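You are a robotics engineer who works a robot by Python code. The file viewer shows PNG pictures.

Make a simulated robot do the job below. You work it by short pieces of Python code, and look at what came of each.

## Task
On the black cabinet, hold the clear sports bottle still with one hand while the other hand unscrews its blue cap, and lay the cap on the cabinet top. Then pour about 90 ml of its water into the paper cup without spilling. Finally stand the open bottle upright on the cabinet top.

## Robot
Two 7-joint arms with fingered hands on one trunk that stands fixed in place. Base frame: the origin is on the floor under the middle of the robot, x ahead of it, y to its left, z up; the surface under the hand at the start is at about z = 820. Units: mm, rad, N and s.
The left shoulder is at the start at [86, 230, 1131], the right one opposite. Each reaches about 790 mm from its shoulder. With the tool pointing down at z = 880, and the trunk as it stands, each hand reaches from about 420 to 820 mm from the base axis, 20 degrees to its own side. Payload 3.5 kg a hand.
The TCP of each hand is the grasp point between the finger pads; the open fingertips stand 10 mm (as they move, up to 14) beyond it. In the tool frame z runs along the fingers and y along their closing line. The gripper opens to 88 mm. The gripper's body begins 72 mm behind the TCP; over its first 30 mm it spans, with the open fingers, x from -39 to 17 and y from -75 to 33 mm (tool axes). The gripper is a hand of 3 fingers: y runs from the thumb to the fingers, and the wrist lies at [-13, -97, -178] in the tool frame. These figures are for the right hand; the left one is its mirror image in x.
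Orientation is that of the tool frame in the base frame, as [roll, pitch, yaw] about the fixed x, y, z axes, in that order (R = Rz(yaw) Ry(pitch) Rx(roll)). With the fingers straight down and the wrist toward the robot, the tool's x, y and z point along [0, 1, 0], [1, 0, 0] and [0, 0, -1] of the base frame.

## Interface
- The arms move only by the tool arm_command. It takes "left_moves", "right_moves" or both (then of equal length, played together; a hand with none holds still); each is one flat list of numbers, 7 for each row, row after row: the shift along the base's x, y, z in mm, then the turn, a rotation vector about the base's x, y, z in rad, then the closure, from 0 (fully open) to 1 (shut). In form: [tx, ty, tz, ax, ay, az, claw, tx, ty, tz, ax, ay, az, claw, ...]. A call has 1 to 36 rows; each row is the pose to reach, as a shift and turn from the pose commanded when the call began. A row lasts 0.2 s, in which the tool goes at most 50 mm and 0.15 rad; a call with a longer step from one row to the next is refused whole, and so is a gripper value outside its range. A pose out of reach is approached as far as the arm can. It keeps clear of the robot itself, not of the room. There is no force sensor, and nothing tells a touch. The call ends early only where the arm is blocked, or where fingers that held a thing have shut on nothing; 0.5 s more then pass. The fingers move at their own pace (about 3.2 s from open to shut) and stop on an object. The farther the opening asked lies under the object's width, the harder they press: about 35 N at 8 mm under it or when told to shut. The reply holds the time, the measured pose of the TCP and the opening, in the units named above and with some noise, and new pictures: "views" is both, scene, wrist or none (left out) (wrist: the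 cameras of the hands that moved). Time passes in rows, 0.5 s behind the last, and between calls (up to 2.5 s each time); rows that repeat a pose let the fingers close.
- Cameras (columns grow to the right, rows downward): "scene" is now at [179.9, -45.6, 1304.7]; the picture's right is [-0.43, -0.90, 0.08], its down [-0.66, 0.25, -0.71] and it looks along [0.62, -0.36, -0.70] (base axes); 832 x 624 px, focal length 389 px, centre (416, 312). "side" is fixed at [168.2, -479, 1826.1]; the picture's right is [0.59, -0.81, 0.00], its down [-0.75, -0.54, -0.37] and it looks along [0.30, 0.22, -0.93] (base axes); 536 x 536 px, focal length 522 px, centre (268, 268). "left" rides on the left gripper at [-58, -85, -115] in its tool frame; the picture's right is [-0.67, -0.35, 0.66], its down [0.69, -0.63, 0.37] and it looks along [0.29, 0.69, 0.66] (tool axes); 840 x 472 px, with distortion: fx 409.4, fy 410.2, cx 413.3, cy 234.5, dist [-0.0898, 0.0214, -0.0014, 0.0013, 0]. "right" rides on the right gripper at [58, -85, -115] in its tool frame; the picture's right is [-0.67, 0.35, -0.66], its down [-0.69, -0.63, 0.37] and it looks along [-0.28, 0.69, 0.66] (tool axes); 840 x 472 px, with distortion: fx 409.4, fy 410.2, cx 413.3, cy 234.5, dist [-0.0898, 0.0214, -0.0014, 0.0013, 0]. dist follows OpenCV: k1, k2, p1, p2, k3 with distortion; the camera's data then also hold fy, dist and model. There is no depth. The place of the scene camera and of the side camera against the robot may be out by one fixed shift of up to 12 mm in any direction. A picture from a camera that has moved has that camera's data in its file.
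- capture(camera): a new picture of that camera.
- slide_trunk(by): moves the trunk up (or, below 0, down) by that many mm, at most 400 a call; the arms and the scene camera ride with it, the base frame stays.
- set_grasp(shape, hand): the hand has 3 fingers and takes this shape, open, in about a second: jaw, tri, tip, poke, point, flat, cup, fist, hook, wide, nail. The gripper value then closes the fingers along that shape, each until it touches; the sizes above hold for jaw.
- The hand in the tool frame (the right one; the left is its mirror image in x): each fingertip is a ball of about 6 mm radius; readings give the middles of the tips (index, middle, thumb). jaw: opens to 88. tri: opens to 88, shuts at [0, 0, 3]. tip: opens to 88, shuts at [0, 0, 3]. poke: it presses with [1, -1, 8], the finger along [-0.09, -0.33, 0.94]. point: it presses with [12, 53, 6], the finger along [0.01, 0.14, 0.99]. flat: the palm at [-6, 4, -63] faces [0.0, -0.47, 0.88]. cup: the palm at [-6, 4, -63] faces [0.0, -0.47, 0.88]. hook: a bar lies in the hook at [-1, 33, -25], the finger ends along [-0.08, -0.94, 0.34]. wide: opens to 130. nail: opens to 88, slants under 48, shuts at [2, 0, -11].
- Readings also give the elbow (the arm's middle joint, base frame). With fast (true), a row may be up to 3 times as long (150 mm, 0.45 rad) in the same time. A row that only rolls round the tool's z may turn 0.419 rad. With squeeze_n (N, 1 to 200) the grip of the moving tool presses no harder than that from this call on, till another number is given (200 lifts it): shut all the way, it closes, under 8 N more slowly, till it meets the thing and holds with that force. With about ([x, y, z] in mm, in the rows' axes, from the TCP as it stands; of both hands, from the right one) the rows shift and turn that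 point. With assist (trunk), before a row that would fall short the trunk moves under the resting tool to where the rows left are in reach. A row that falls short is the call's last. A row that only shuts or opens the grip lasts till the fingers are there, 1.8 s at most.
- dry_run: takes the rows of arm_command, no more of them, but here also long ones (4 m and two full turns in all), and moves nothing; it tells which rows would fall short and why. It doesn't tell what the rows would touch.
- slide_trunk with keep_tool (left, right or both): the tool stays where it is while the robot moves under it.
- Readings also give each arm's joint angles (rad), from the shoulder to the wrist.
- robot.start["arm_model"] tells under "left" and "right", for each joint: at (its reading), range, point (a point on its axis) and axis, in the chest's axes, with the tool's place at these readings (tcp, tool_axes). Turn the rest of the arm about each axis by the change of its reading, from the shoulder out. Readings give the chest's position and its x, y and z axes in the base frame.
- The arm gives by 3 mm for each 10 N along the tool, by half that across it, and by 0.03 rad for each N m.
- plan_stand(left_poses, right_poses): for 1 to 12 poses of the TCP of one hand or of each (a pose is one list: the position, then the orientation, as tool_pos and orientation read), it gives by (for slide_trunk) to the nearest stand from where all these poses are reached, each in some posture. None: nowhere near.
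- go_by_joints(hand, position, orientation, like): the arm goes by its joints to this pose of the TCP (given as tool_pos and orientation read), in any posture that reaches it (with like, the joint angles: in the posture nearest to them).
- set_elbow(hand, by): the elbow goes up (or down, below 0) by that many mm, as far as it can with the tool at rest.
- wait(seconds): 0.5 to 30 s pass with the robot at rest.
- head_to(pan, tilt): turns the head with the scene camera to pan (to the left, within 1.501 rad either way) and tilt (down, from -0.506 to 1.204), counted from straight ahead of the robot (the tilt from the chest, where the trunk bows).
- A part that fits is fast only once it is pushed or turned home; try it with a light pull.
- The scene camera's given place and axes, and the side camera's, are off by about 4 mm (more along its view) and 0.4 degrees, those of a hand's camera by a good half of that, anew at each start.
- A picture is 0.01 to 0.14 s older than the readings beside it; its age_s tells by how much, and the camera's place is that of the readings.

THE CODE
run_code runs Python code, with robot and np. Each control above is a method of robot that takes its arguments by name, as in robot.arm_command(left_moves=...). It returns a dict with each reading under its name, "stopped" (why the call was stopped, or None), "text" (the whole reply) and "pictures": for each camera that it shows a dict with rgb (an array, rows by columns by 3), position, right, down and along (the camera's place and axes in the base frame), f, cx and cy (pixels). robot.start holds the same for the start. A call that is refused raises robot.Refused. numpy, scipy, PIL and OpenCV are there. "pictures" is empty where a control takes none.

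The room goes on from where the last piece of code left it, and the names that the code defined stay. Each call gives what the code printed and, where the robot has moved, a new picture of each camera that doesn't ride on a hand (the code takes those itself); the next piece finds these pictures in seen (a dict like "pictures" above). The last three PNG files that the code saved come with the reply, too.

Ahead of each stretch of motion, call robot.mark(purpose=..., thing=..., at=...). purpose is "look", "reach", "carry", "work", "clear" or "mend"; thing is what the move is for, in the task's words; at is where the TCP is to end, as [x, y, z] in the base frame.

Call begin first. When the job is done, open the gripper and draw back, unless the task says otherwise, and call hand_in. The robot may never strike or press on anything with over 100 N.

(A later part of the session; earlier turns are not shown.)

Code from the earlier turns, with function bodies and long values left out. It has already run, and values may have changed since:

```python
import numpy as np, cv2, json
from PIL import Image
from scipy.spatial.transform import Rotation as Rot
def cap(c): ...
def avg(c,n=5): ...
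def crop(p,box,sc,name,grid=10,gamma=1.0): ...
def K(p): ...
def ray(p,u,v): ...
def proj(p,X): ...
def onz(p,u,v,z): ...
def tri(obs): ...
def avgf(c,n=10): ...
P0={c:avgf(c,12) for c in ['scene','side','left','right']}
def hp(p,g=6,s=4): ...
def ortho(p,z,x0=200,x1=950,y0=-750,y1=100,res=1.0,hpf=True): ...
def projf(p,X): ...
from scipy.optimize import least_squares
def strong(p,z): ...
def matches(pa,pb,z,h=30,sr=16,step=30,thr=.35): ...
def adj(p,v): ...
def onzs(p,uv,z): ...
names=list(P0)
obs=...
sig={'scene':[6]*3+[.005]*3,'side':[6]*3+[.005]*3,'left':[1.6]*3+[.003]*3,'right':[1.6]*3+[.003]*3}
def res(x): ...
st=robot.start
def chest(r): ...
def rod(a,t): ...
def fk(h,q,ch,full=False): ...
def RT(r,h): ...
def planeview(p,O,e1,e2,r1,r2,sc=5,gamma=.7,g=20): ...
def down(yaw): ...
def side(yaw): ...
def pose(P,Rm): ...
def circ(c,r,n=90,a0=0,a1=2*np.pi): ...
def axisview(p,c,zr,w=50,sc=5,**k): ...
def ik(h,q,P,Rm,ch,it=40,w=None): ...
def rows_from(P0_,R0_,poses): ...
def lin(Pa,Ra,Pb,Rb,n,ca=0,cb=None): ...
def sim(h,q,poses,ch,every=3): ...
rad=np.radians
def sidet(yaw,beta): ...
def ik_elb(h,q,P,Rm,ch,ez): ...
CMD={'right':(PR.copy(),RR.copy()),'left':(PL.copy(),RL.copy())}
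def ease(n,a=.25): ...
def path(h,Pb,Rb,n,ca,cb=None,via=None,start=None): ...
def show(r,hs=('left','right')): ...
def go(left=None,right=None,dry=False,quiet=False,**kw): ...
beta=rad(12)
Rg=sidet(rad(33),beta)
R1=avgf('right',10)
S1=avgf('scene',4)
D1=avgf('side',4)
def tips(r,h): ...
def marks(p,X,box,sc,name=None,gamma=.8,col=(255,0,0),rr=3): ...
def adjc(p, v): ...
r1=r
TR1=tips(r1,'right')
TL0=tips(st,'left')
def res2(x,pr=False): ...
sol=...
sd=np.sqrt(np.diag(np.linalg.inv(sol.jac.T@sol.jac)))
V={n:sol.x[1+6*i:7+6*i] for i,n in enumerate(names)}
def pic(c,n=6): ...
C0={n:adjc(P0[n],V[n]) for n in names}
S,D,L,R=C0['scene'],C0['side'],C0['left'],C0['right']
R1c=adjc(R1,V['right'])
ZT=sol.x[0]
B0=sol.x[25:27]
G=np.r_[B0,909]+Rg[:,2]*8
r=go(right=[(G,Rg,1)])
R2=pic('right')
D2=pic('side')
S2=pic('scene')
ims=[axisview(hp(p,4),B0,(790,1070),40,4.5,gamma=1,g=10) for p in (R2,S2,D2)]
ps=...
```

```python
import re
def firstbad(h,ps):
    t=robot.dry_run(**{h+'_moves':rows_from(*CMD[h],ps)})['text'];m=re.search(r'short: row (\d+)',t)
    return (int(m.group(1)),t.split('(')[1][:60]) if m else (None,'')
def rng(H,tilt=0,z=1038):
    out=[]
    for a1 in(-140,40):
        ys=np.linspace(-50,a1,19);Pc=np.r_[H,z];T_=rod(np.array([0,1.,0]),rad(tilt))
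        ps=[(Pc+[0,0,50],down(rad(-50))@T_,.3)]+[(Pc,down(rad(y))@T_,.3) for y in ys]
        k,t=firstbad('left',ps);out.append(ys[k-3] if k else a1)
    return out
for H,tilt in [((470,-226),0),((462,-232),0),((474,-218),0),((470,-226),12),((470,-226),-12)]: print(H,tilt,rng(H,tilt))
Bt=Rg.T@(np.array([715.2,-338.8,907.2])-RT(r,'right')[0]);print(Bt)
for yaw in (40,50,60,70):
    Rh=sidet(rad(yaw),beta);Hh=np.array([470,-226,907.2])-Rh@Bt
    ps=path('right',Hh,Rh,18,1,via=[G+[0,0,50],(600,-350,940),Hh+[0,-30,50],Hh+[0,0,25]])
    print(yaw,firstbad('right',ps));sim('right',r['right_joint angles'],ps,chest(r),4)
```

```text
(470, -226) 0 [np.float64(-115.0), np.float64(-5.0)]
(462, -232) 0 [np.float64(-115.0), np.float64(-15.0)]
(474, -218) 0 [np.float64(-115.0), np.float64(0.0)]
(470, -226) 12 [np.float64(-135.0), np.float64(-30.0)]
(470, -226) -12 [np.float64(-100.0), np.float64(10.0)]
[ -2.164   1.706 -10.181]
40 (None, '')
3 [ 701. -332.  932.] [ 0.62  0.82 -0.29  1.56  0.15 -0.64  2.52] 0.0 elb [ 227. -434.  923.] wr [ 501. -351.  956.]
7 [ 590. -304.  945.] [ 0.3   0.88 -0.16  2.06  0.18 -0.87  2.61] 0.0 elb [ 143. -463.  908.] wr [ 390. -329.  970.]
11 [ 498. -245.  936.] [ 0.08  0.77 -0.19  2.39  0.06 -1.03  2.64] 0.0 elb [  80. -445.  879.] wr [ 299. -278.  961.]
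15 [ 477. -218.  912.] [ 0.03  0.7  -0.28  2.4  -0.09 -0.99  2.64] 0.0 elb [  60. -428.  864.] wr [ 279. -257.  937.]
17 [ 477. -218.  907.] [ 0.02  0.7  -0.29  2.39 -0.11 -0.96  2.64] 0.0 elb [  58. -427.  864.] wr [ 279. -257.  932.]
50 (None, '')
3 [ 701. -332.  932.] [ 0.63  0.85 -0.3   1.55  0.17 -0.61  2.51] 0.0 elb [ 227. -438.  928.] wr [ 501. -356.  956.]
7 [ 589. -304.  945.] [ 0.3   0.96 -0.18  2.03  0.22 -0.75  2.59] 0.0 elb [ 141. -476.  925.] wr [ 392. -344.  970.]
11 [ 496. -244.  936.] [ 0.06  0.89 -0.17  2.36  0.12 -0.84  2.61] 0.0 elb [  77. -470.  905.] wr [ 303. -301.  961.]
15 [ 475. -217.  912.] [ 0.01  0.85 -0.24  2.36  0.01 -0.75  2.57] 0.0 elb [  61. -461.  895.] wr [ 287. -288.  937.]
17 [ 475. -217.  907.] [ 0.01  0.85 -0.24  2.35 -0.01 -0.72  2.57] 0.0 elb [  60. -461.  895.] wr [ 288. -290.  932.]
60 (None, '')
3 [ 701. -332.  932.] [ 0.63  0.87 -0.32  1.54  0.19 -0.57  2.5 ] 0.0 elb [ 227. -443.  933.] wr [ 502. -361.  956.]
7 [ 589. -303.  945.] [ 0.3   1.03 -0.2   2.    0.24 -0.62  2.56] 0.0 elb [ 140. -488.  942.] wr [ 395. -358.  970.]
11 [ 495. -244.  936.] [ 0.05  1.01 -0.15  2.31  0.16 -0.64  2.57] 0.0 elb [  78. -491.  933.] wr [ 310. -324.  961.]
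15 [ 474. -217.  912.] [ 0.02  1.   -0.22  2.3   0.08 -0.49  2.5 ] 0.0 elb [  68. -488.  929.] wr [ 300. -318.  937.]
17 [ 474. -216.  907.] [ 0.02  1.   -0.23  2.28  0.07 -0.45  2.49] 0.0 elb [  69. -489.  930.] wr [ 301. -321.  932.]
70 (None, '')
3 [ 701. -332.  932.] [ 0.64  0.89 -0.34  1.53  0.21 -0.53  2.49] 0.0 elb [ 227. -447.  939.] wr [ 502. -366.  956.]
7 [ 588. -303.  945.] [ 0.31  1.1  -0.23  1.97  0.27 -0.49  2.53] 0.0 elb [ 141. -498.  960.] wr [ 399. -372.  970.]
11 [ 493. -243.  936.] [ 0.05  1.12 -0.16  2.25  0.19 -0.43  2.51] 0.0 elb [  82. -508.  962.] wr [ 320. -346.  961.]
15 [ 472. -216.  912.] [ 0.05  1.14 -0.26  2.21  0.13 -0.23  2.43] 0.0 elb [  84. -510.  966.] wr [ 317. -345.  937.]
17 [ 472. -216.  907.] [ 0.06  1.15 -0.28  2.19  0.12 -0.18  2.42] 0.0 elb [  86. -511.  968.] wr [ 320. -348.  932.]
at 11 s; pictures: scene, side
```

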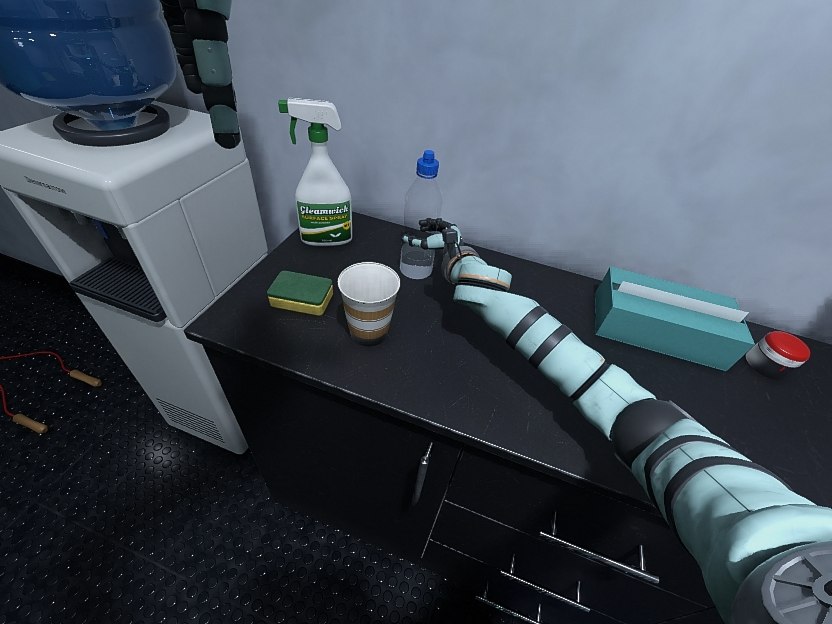

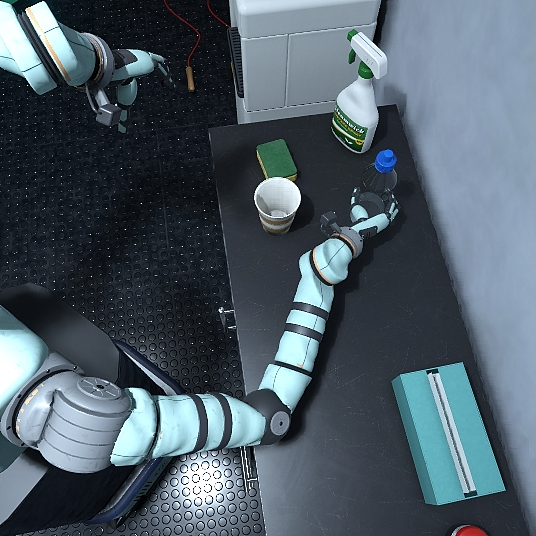

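```python
CUP=np.array([588.5,-193.4,931.2])
HB=np.array([470,-226.]);Rh=sidet(rad(55),beta);Hh=np.r_[HB,907.2]-Rh@Bt;Hh[2]=G[2]-0.3
psR=path('right',Hh,Rh,22,1,via=[G+[0,0,45],(570,-370,935),(455,-345,935),Hh+[-5,-15,40],Hh+[0,0,15]])
psL=path('left',np.r_[HB,1095],down(rad(-95)),22,0,.25,via=[(470,-150,1200),(470,-226,1150)])
for (P,Rm,c),(Pl,_,_) in zip(psR,psL):
    b=P+Rm@Bt;print(b.round(0),round(np.linalg.norm(b[:2]-CUP[:2])),Pl.round(0))
sim('right',r['right_joint angles'],psR,chest(r),4)
go(left=psL,right=psR,dry=True)
```

```text
[ 715. -339.  910.] 193 [ 465.  -49. 1216.]
[ 713. -340.  914.] 192 [ 466.  -54. 1215.]
[ 708. -341.  920.] 190 [ 466.  -63. 1213.]
[ 697. -343.  926.] 185 [ 467.  -76. 1211.]
[ 676. -346.  931.] 176 [ 467.  -90. 1207.]
[ 648. -349.  935.] 166 [ 468. -107. 1202.]
[ 617. -349.  937.] 158 [ 468. -122. 1197.]
[ 586. -346.  938.] 152 [ 469. -137. 1191.]
[ 557. -339.  938.] 149 [ 469. -151. 1184.]
[ 532. -330.  938.] 148 [ 469. -163. 1177.]
[ 510. -317.  937.] 146 [ 469. -175. 1170.]
[ 494. -302.  936.] 144 [ 470. -186. 1162.]
[ 482. -286.  935.] 142 [ 470. -195. 1154.]
[ 474. -271.  933.] 138 [ 470. -204. 1146.]
[ 470. -256.  930.] 134 [ 470. -211. 1137.]
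[ 468. -243.  926.] 130 [ 470. -217. 1128.]
[ 468. -234.  921.] 127 [ 470. -221. 1119.]
[ 469. -229.  916.] 125 [ 470. -224. 1111.]
[ 470. -227.  912.] 124 [ 470. -225. 1104.]
[ 470. -226.  910.] 123 [ 470. -226. 1099.]
[ 470. -226.  908.] 123 [ 470. -226. 1096.]
[ 470. -226.  907.] 123 [ 470. -226. 1095.]
3 [ 704. -336.  926.] [ 0.63  0.84 -0.3   1.52  0.15 -0.58  2.51] 0.0 elb [ 228. -436.  927.] wr [ 504. -358.  951.]
7 [ 593. -338.  938.] [ 0.26  1.01 -0.15  1.96  0.21 -0.62  2.58] 0.0 elb [ 131. -488.  938.] wr [ 395. -378.  962.]
11 [ 500. -294.  936.] [-0.03  1.   -0.04  2.28  0.14 -0.65  2.6 ] 0.0 elb [  58. -492.  935.] wr [ 307. -351.  961.]
15 [ 474. -234.  926.] [-0.02  0.93 -0.16  2.37  0.08 -0.7   2.56] 0.0 elb [  57. -477.  914.] wr [ 286. -309.  951.]
19 [ 475. -217.  910.] [ 0.01  0.92 -0.23  2.33  0.04 -0.61  2.53] 0.0 elb [  63. -474.  910.] wr [ 293. -304.  934.]
21 [ 475. -216.  907.] [ 0.01  0.92 -0.23  2.32  0.04 -0.59  2.52] 0.0 elb [  63. -475.  911.] wr [ 294. -306.  932.]
every row is in reach
left fingertips at the last pose, as now bent (base frame): [[460.0, -274.0, 1095.0], [473.0, -276.0, 1094.0], [473.0, -175.0, 1095.0]]
right fingertips at the last pose, as now bent (base frame): [[500.0, -229.0, 911.0], [501.0, -234.0, 897.0], [452.0, -198.0, 907.0]]
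at 11 s; pictures: scene, side
```

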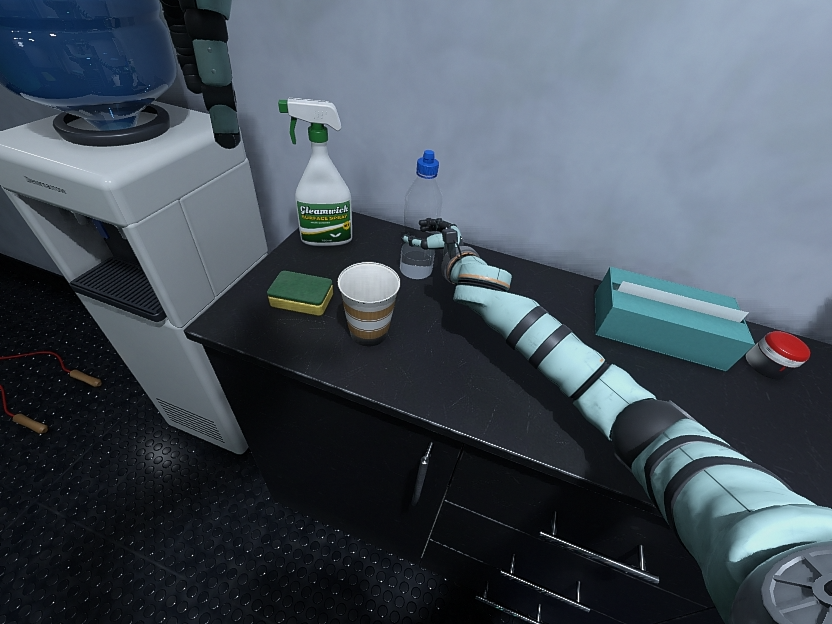

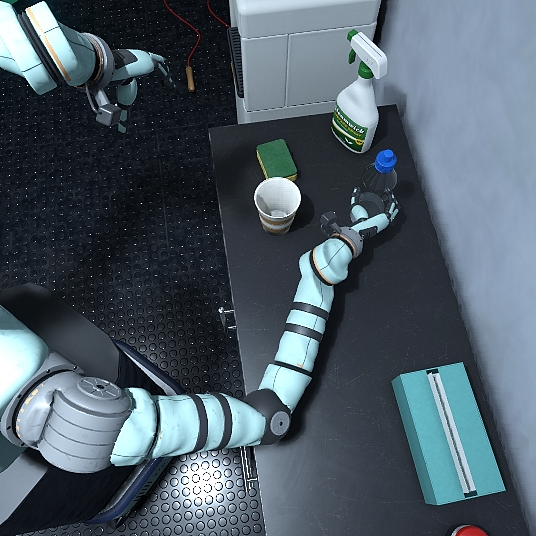

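```python
robot.mark(purpose='carry',thing='clear sports bottle',at=[float(v) for v in Hh])
r=go(left=psL,right=psR)
R3=pic('right');D3=pic('side');S3=pic('scene');L3=pic('left')
Image.fromarray(np.vstack([L3['rgb'],R3['rgb']])).save('a.png')
ims=[axisview(p,HB,(980,1110),50,4.5,gamma=.8,g=10) for p in (L3,S3,D3,R3)]
Image.fromarray(np.hstack(ims)).save('b.png')
```

```text
t 16.9 stopped None chest [30.8, -2.2, 1106.2]
left [ 468.9 -225.9 1095.6] err [-1.1  0.1  0.6] [ 0.001 -0.003  0.001] w 67.2 q [1.946, 0.047, -0.747, 0.867, 2.098, -1.696, 0.084] elb [361.7, 103.8, 1164.8] tips [[-4.9, 38.7, 4.2], [9.3, 39.0, 3.1], [-0.3, -37.0, 3.6]]
right [ 475.2 -216.9  907.4] err [ 0.6 -0.4  0.4] [-0.002 -0.    -0.   ] w 38.6 q [0.0, 0.876, -0.209, 2.321, 0.098, -0.595, 2.433] elb [56.6, -466.7, 901.2] tips [[6.7, 27.0, 2.8], [-9.0, 30.7, 3.0], [0.8, -29.2, 2.4]]
["left joints allow a turn about the tool's z of: [0.175, -1.222]", "right joints allow a turn about the tool's z of: [1.047, -5.585]"]
at 17 s; pictures: scene, side, a.png, b.png
```

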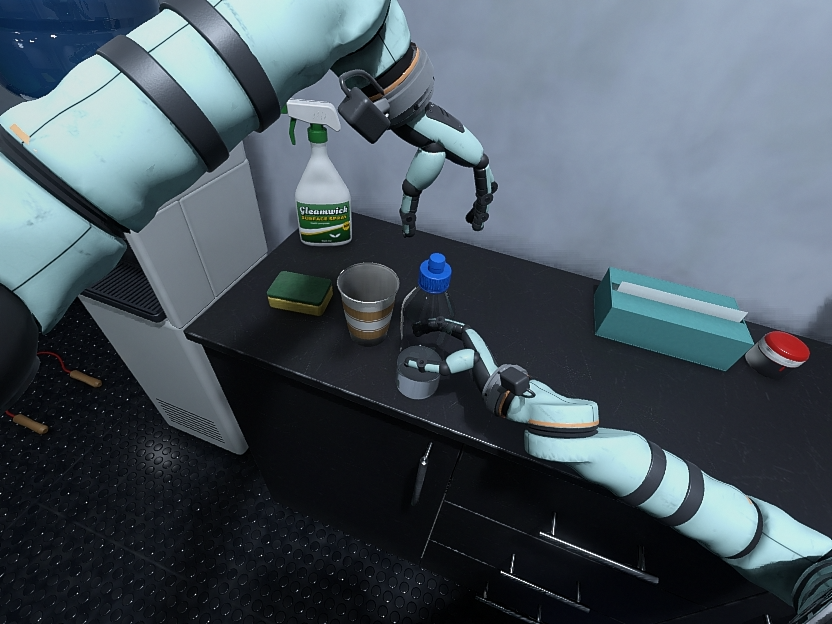

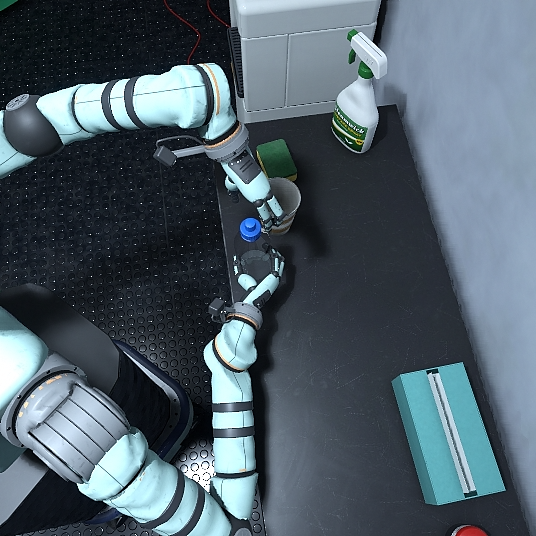

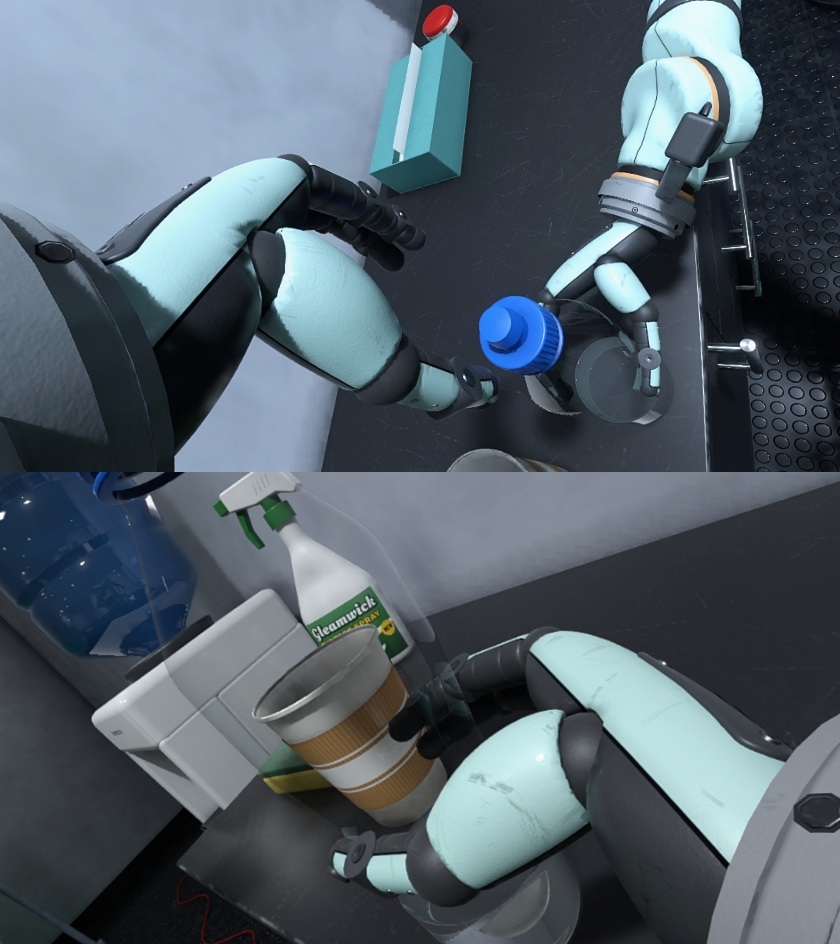

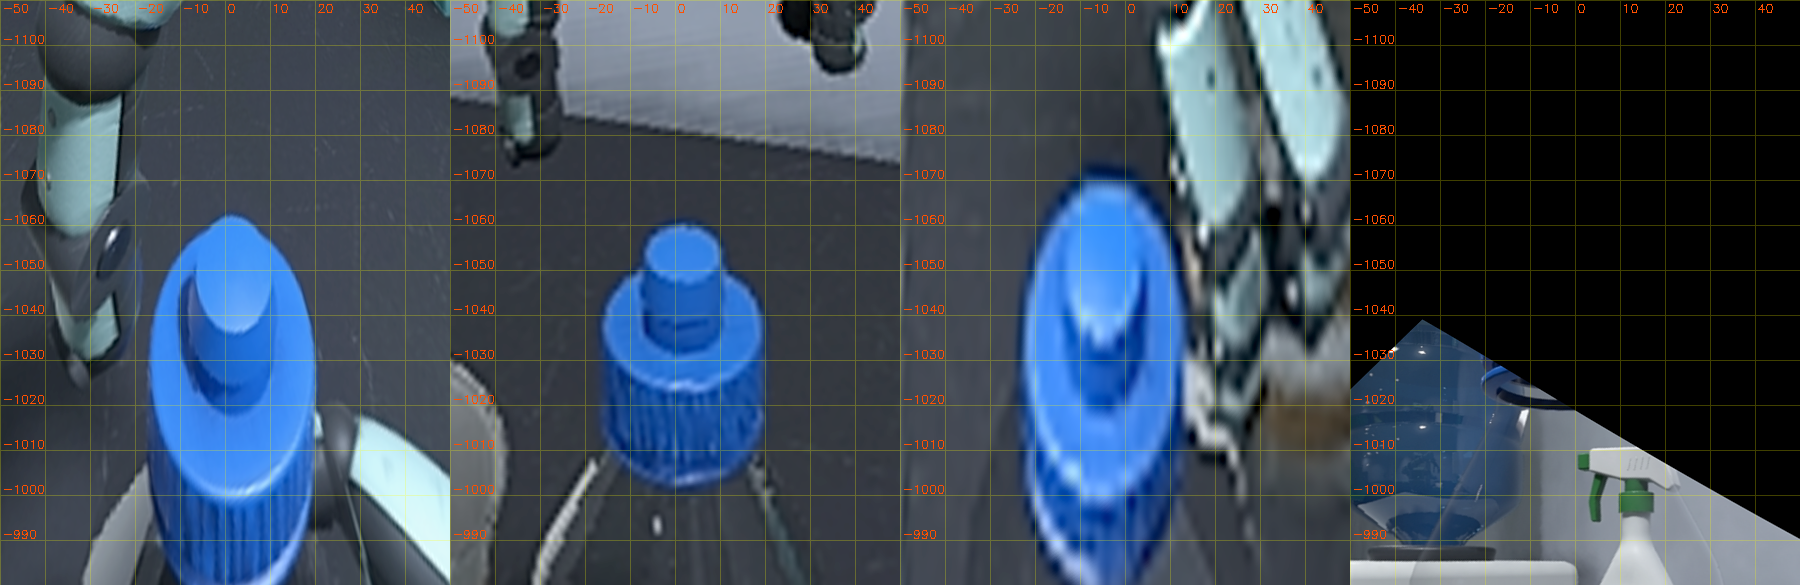

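```python
def avpt(p,c,e_,z):
    d=np.array(c[:2])-p['position'][:2];d/=np.linalg.norm(d);e=np.array([d[1],-d[0],0])
    u,v=projf(p,np.r_[c[:2],z]+e*e_)[0];return (p,u,v)
o=[avpt(L3,HB,1.7,1049),avpt(S3,HB,1.7,1053.8),avpt(D3,HB,-5.3,1052)]
print(tri(o),tri(o[:2]),tri(o[1:]))
for p,u,v in o: print(onz(p,u,v,1057.5))
ims=[axisview(hp(p,4),HB,(780,1070),45,4,gamma=1,g=10) for p in (R3,S3,L3,D3)]
Image.fromarray(np.hstack(ims)).save('a.png')
T=tips(r,'left')
Image.fromarray(np.hstack([marks(S3,T,(390,180,510,300),5),marks(D3,T,(205,160,305,260),6),marks(L3,T,(370,210,570,410),3)])).save('b.png')
a=hp(R2,4)['rgb'].mean(2);b=hp(R3,4)['rgb'].mean(2)
Image.fromarray(cv2.resize(np.dstack([a,b,b]).astype(np.uint8),None,fx=2,fy=2)).save('c.png')
```

```text
(array([ 465.4, -223.6, 1056.8]), [1.5, 1.4, 0.6]) (array([ 466.5, -224.4, 1055.6]), [1.3, 1.3]) (array([ 464.1, -224.1, 1058.3]), [0.1, 0.1])
[ 465.942 -221.848 1057.5  ]
[ 464.825 -224.693 1057.5  ]
[ 464.504 -223.691 1057.5  ]
at 17 s; pictures: a.png, b.png, c.png
```

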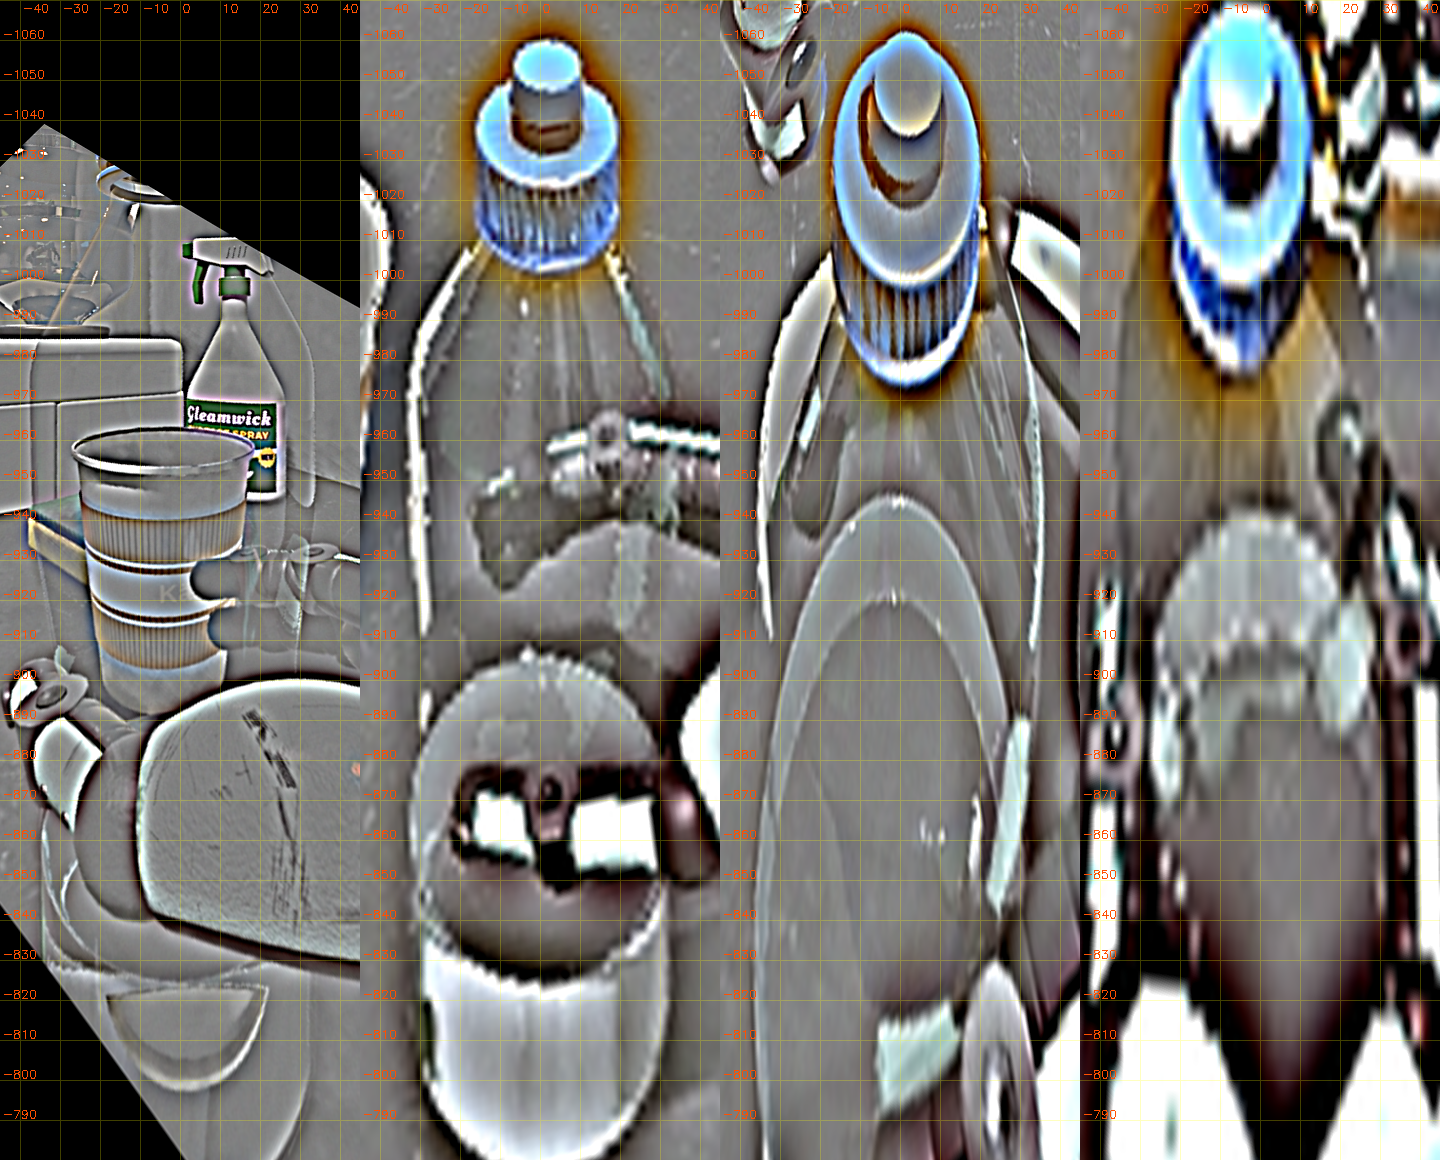

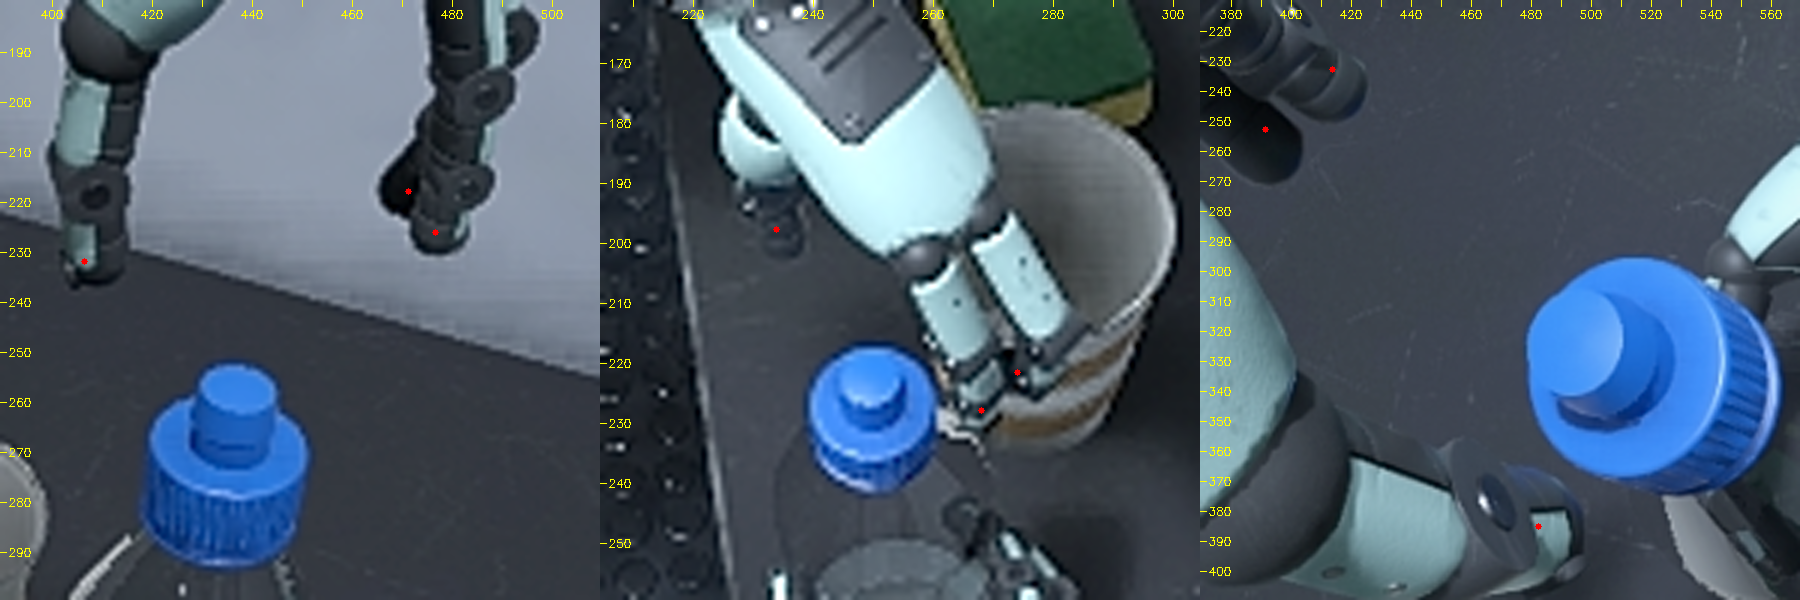

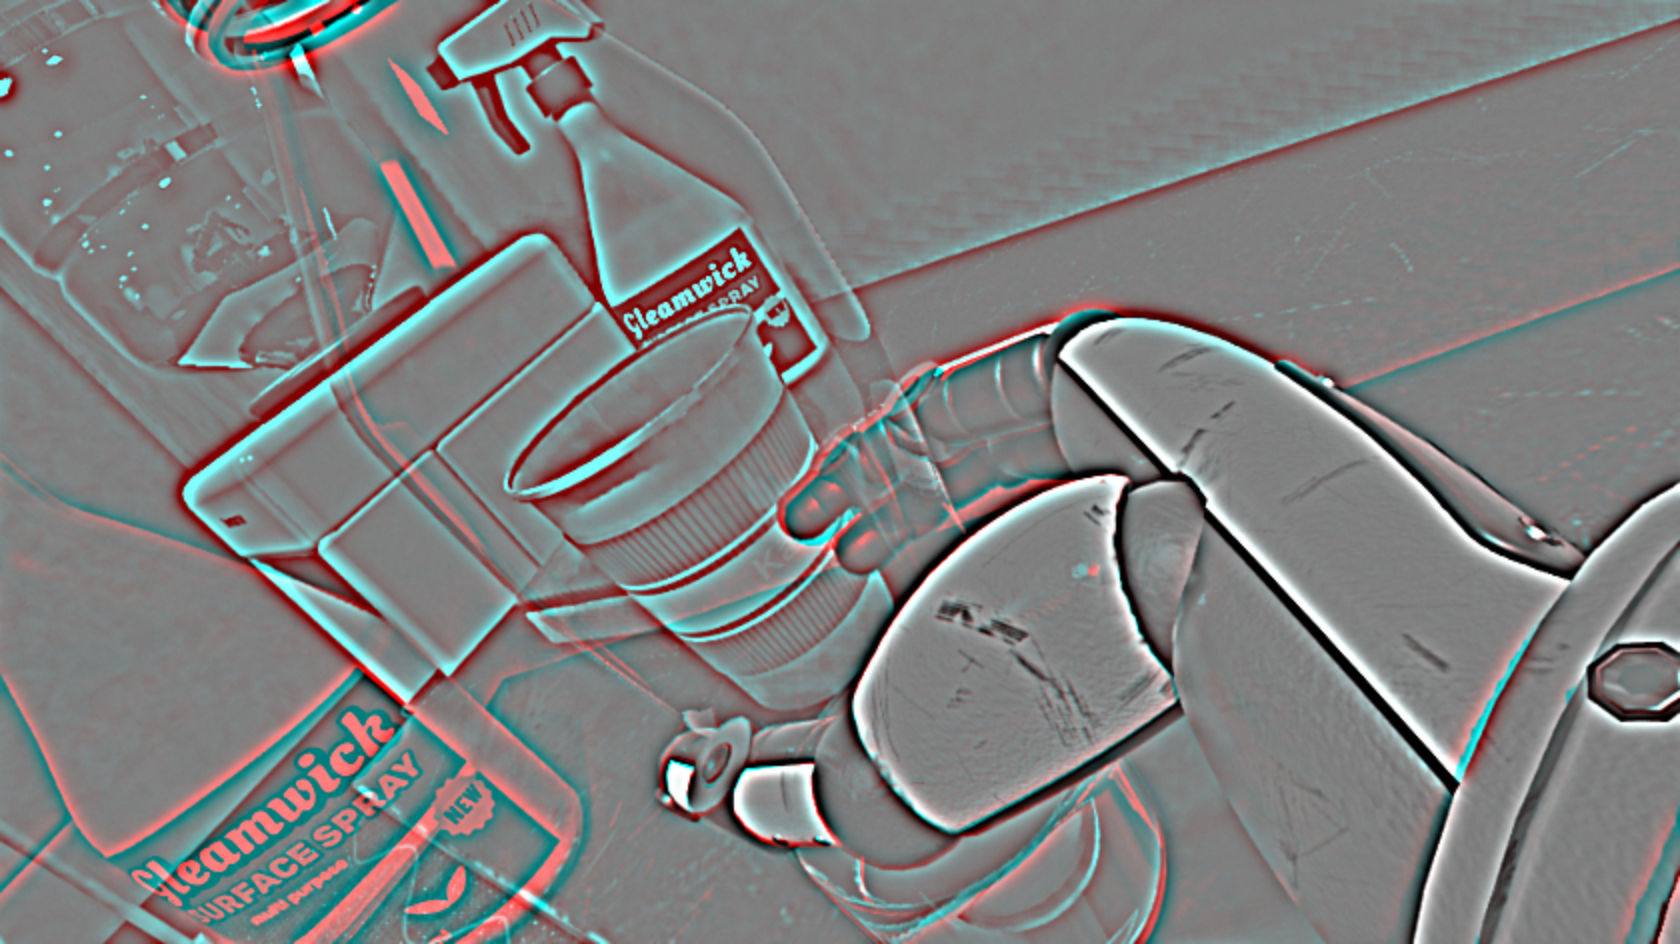

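```python
lean=np.array([-.034,.0115,1]);lean/=np.linalg.norm(lean)
Q=Rot.from_rotvec(np.cross(lean,[0,0,1])).as_matrix();piv=np.array([472.5,-226.4,ZT])
Hh2=piv+Q@(Hh-piv)+[0,0,-1.2];Rh2=Q@Rh
CAP=np.array([472.6,-226.4,1035.])
ct=np.array([1,.5,3.3])
def lp(yaw,dz=0,c=1): Rm=down(rad(yaw));return (CAP+[0,0,dz]-Rm@ct,Rm,c)
P_,R_,_=lp(-108)
psL=path('left',P_,R_,8,.25,.38);psR=path('right',Hh2,Rh2,5,1)+[(Hh2,Rh2,1)]*3
print(firstbad('left',psL+[lp(y) for y in np.linspace(-108,0,19)[1:]]))
robot.mark(purpose='reach',thing='blue cap',at=[float(v) for v in P_])
r=go(left=psL,right=psR)
def lookcap(c=None):
    global R3,D3,S3,L3
    c=CAP if c is None else c
    R3=pic('right',4);D3=pic('side',4);S3=pic('scene',4);L3=pic('left',4)
    ims=[axisview(p,c,(990,1080),40,6,gamma=.8,g=10) for p in (L3,S3,D3)]
    Image.fromarray(np.hstack(ims)).save('b.png')
lookcap()
ims=[axisview(hp(p,4),CAP,(780,1070),45,4,gamma=1,g=10) for p in (R3,S3,L3)]
Image.fromarray(np.hstack(ims)).save('a.png')
```

```text
(25, "row 25: the arm would meet the robot's body; short by 0.0 mm")
t 18.9 stopped None chest [30.9, -2.4, 1106.2]
left [ 470.5 -226.2 1040. ] err [-1.3 -0.6  1.7] [ 0.     0.003 -0.006] w 53.6 q [1.857, -0.035, -0.71, 0.754, 2.136, -1.759, -0.215] elb [358.6, 93.1, 1128.4] tips [[-5.7, 31.7, 2.9], [9.4, 33.2, 4.0], [0.2, -32.4, 3.1]]
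right [ 477.2 -219.1  906.2] err [-0.3 -1.6  0.4] [-0.001 -0.004 -0.001] w 38.5 q [0.017, 0.899, -0.213, 2.318, 0.148, -0.62, 2.449] elb [62.5, -471.8, 906.5] tips [[6.7, 27.0, 2.8], [-7.8, 31.0, 2.9], [2.6, -29.0, 2.1]]
["left joints allow a turn about the tool's z of: [0.0, -1.571]", "right joints allow a turn about the tool's z of: [1.047, -5.585]"]
at 19 s; pictures: scene, side, b.png, a.png
```

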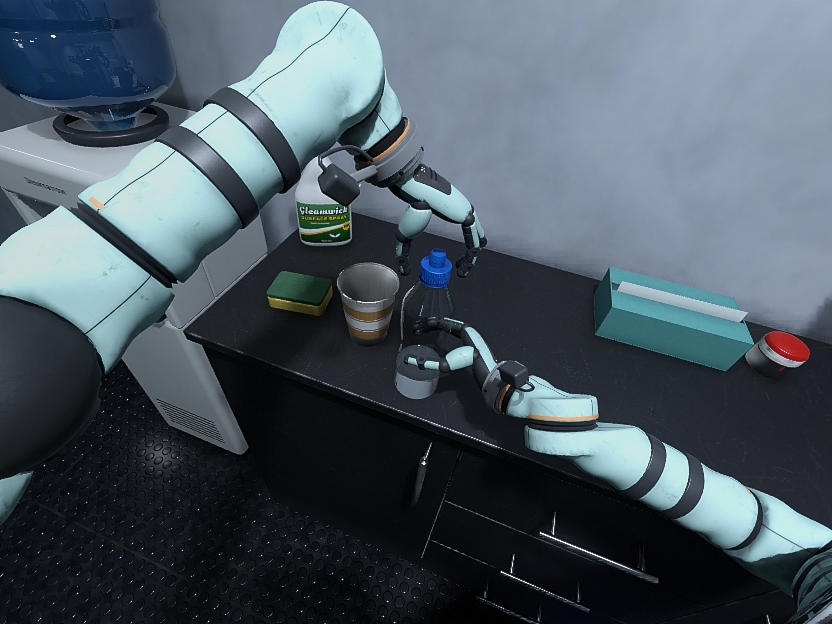

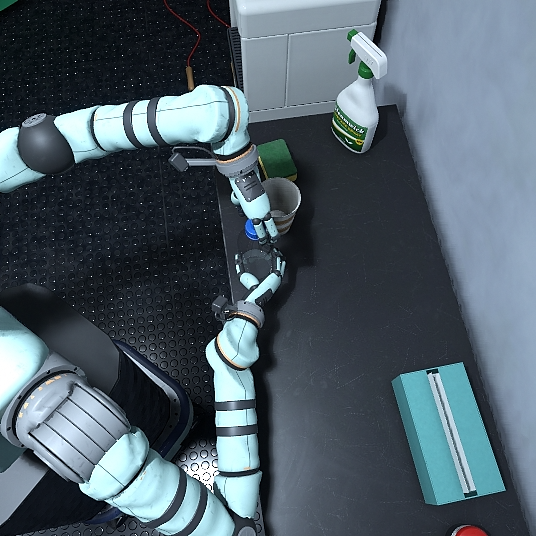

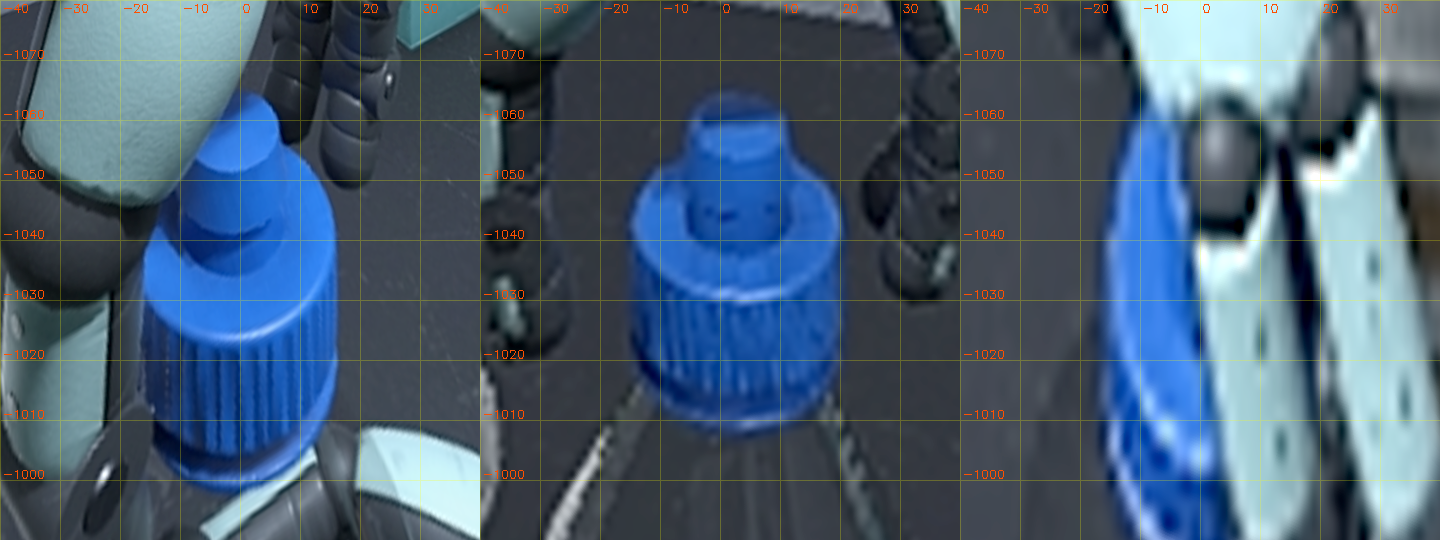

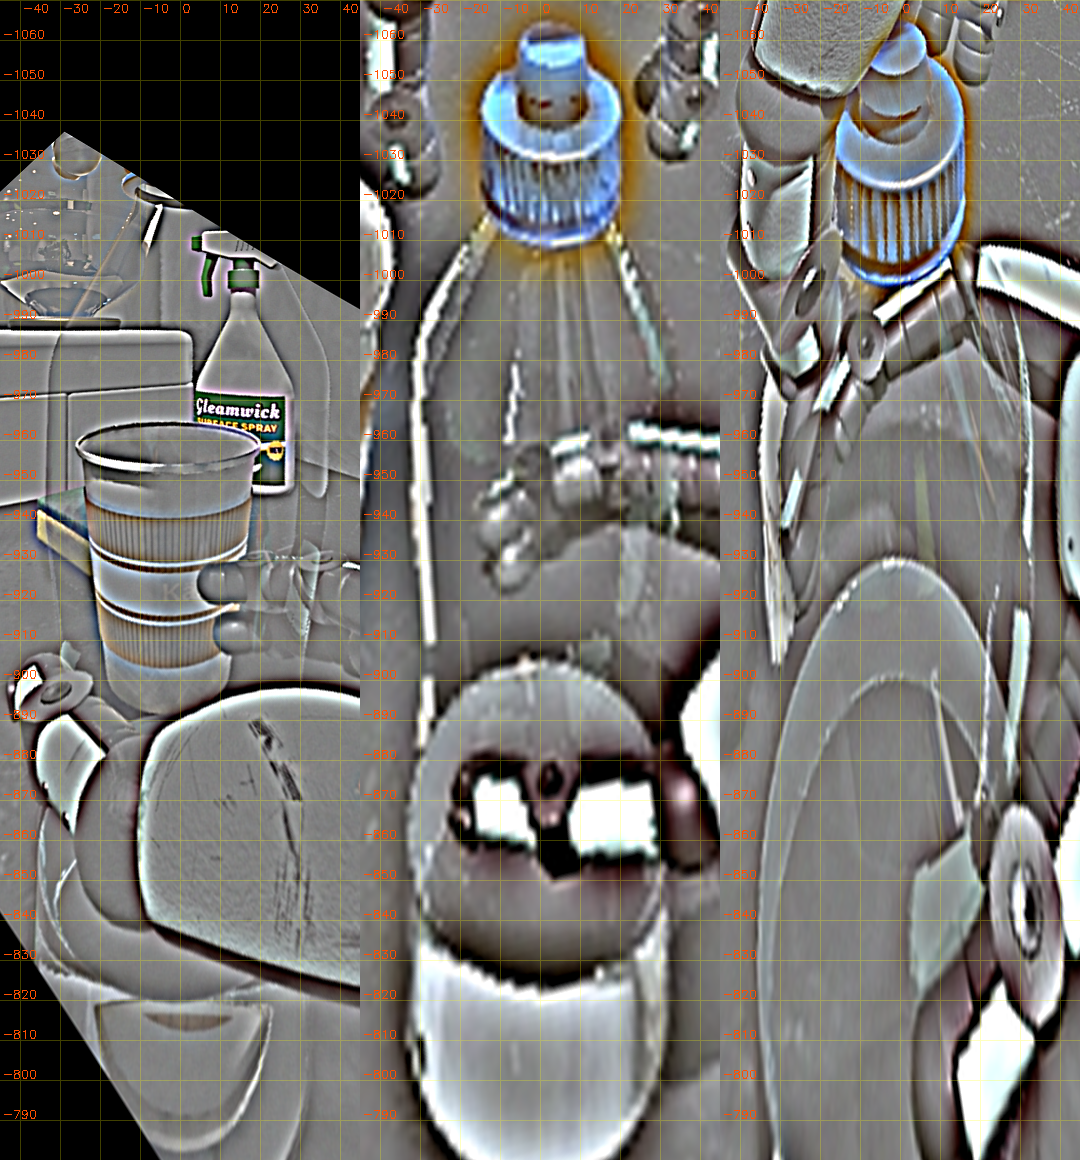

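```python
CAP=np.array([472.5,-227.3,1035.]);OFF=np.array([.9,.4,-1.2])
def lp(yaw,dz=0,c=1): Rm=down(rad(yaw));return (CAP+OFF+[0,0,dz]-Rm@ct,Rm,c)
k,_=firstbad('left',[lp(y) for y in np.arange(-108,-2,3)]);print(k,-108+3*(k-1))
Y0=-108;Y1=min(-12,-108+3*(k-1)-6);print(Y1)
assert Y1>-25
Lb=L3;Sb=S3;Rb=R3
robot.mark(purpose='work',thing='blue cap',at=[float(v) for v in lp(Y1)[0]])
r=go(left=[lp(Y0,0,.45),lp(Y0,0,1)])
lookcap();im1=np.array(Image.open('b.png'))
assert 28<r['left_width']<40
r=go(left=[lp(Y0+(Y1-Y0)*t,.7*t) for t in ease(16)]);show(r,['right'])
lookcap();Image.fromarray(np.vstack([im1,np.array(Image.open('b.png'))])).save('b.png')
Image.fromarray(np.vstack([L3['rgb'],R3['rgb']])).save('a.png')
```

```text
35 -6
-12
t 20.9 stopped None chest [30.9, -2.3, 1106.2]
left [ 471.3 -225.6 1039.6] err [-1.3  0.5  2.5] [-0.001  0.003 -0.006] w 21.7 q [1.855, -0.035, -0.71, 0.754, 2.136, -1.758, -0.216] elb [358.6, 93.1, 1128.4] tips [[-5.6, 16.9, 3.3], [8.8, 20.5, 3.3], [0.1, -18.9, 3.3]]
["left joints allow a turn about the tool's z of: [0.0, -1.571]"]
Traceback (most recent call last):
  File "code23", line 11, in <module>
    assert 28<r['left_width']<40
           ^^^^^^^^^^^^^^^^^^^^^
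AssertionError
at 21 s; pictures: scene, side, b.png
```

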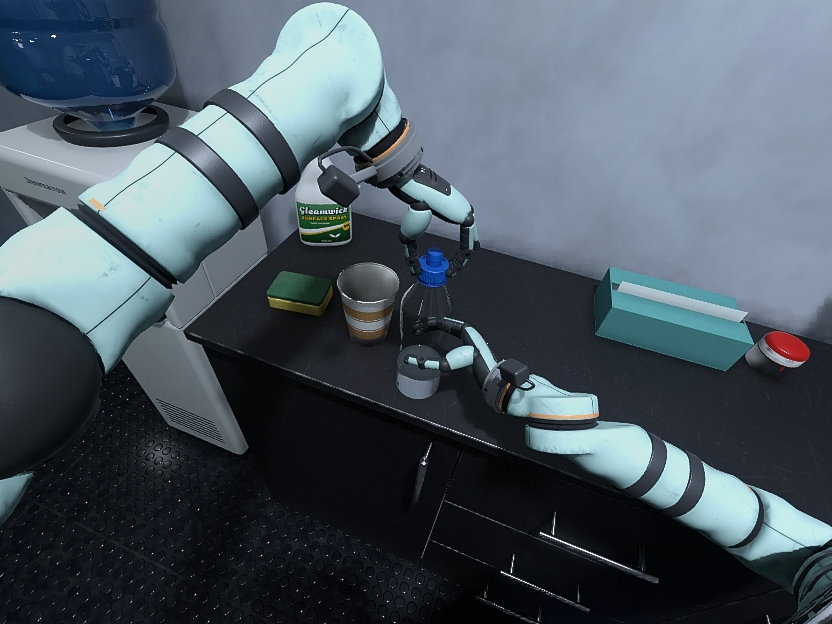

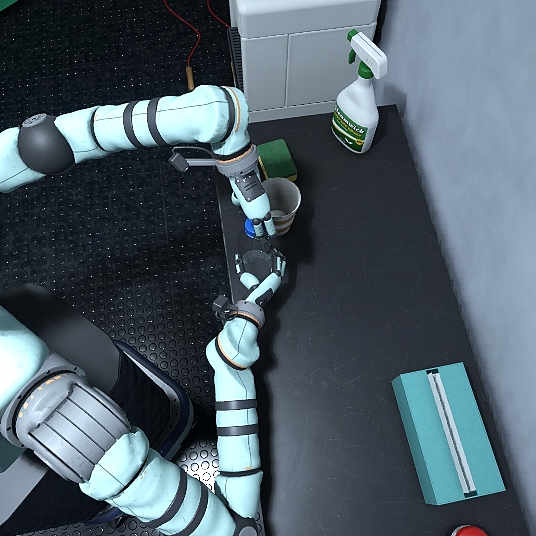

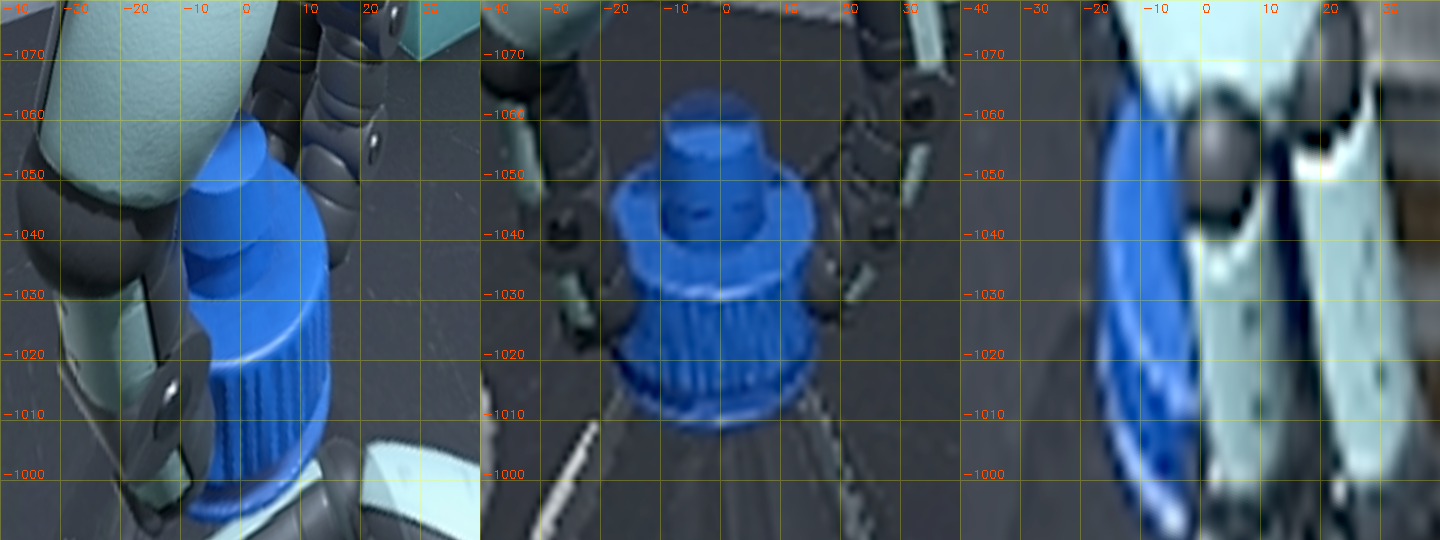

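```python
Lb=L3;Sb=S3;Rb=R3
r=go(left=[lp(Y0+(Y1-Y0)*t,.7*t) for t in ease(16)]);show(r,['right'])
lookcap();Image.fromarray(np.vstack([im1,np.array(Image.open('b.png'))])).save('b.png')
Image.fromarray(np.vstack([np.hstack([Lb['rgb'],L3['rgb']]),np.hstack([Rb['rgb'],R3['rgb']])])).save('a.png')
```

```text
t 23.8 stopped stopped in row 11 (left hand): the held thing left the tool; the commanded pose is now the measured one chest [30.8, -1.7, 1106.9]
left [ 470.6 -226.1 1039.7] err [-2.1  1.7  1.9] [-0.003 -0.001 -0.486] w 0.0 q [1.976, 0.161, -1.129, 1.288, 1.644, -1.548, 1.349] elb [371.7, 129.9, 1175.1] tips [[-4.8, 2.7, 2.6], [10.1, 0.5, 1.5], [1.0, 1.1, 0.3]]
["left joints allow a turn about the tool's z of: [1.222, -0.524]", 'stopped in row 11 (left hand): the held thing left the tool; the commanded pose is now the measured one']
t 23.8 stopped stopped in row 11 (left hand): the held thing left the tool; the commanded pose is now the measured one chest [30.8, -1.7, 1106.9]
right [ 478.  -216.5  907. ] err [0.5 1.  1.2] [-0.003  0.008  0.002] w 37.8 q [0.03, 0.911, -0.215, 2.325, 0.173, -0.642, 2.454] elb [67.5, -475.5, 906.0] tips [[4.4, 26.2, 3.8], [-8.2, 30.0, 2.5], [0.1, -29.4, 2.1]]
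at 24 s; pictures: scene, side, b.png, a.png
```

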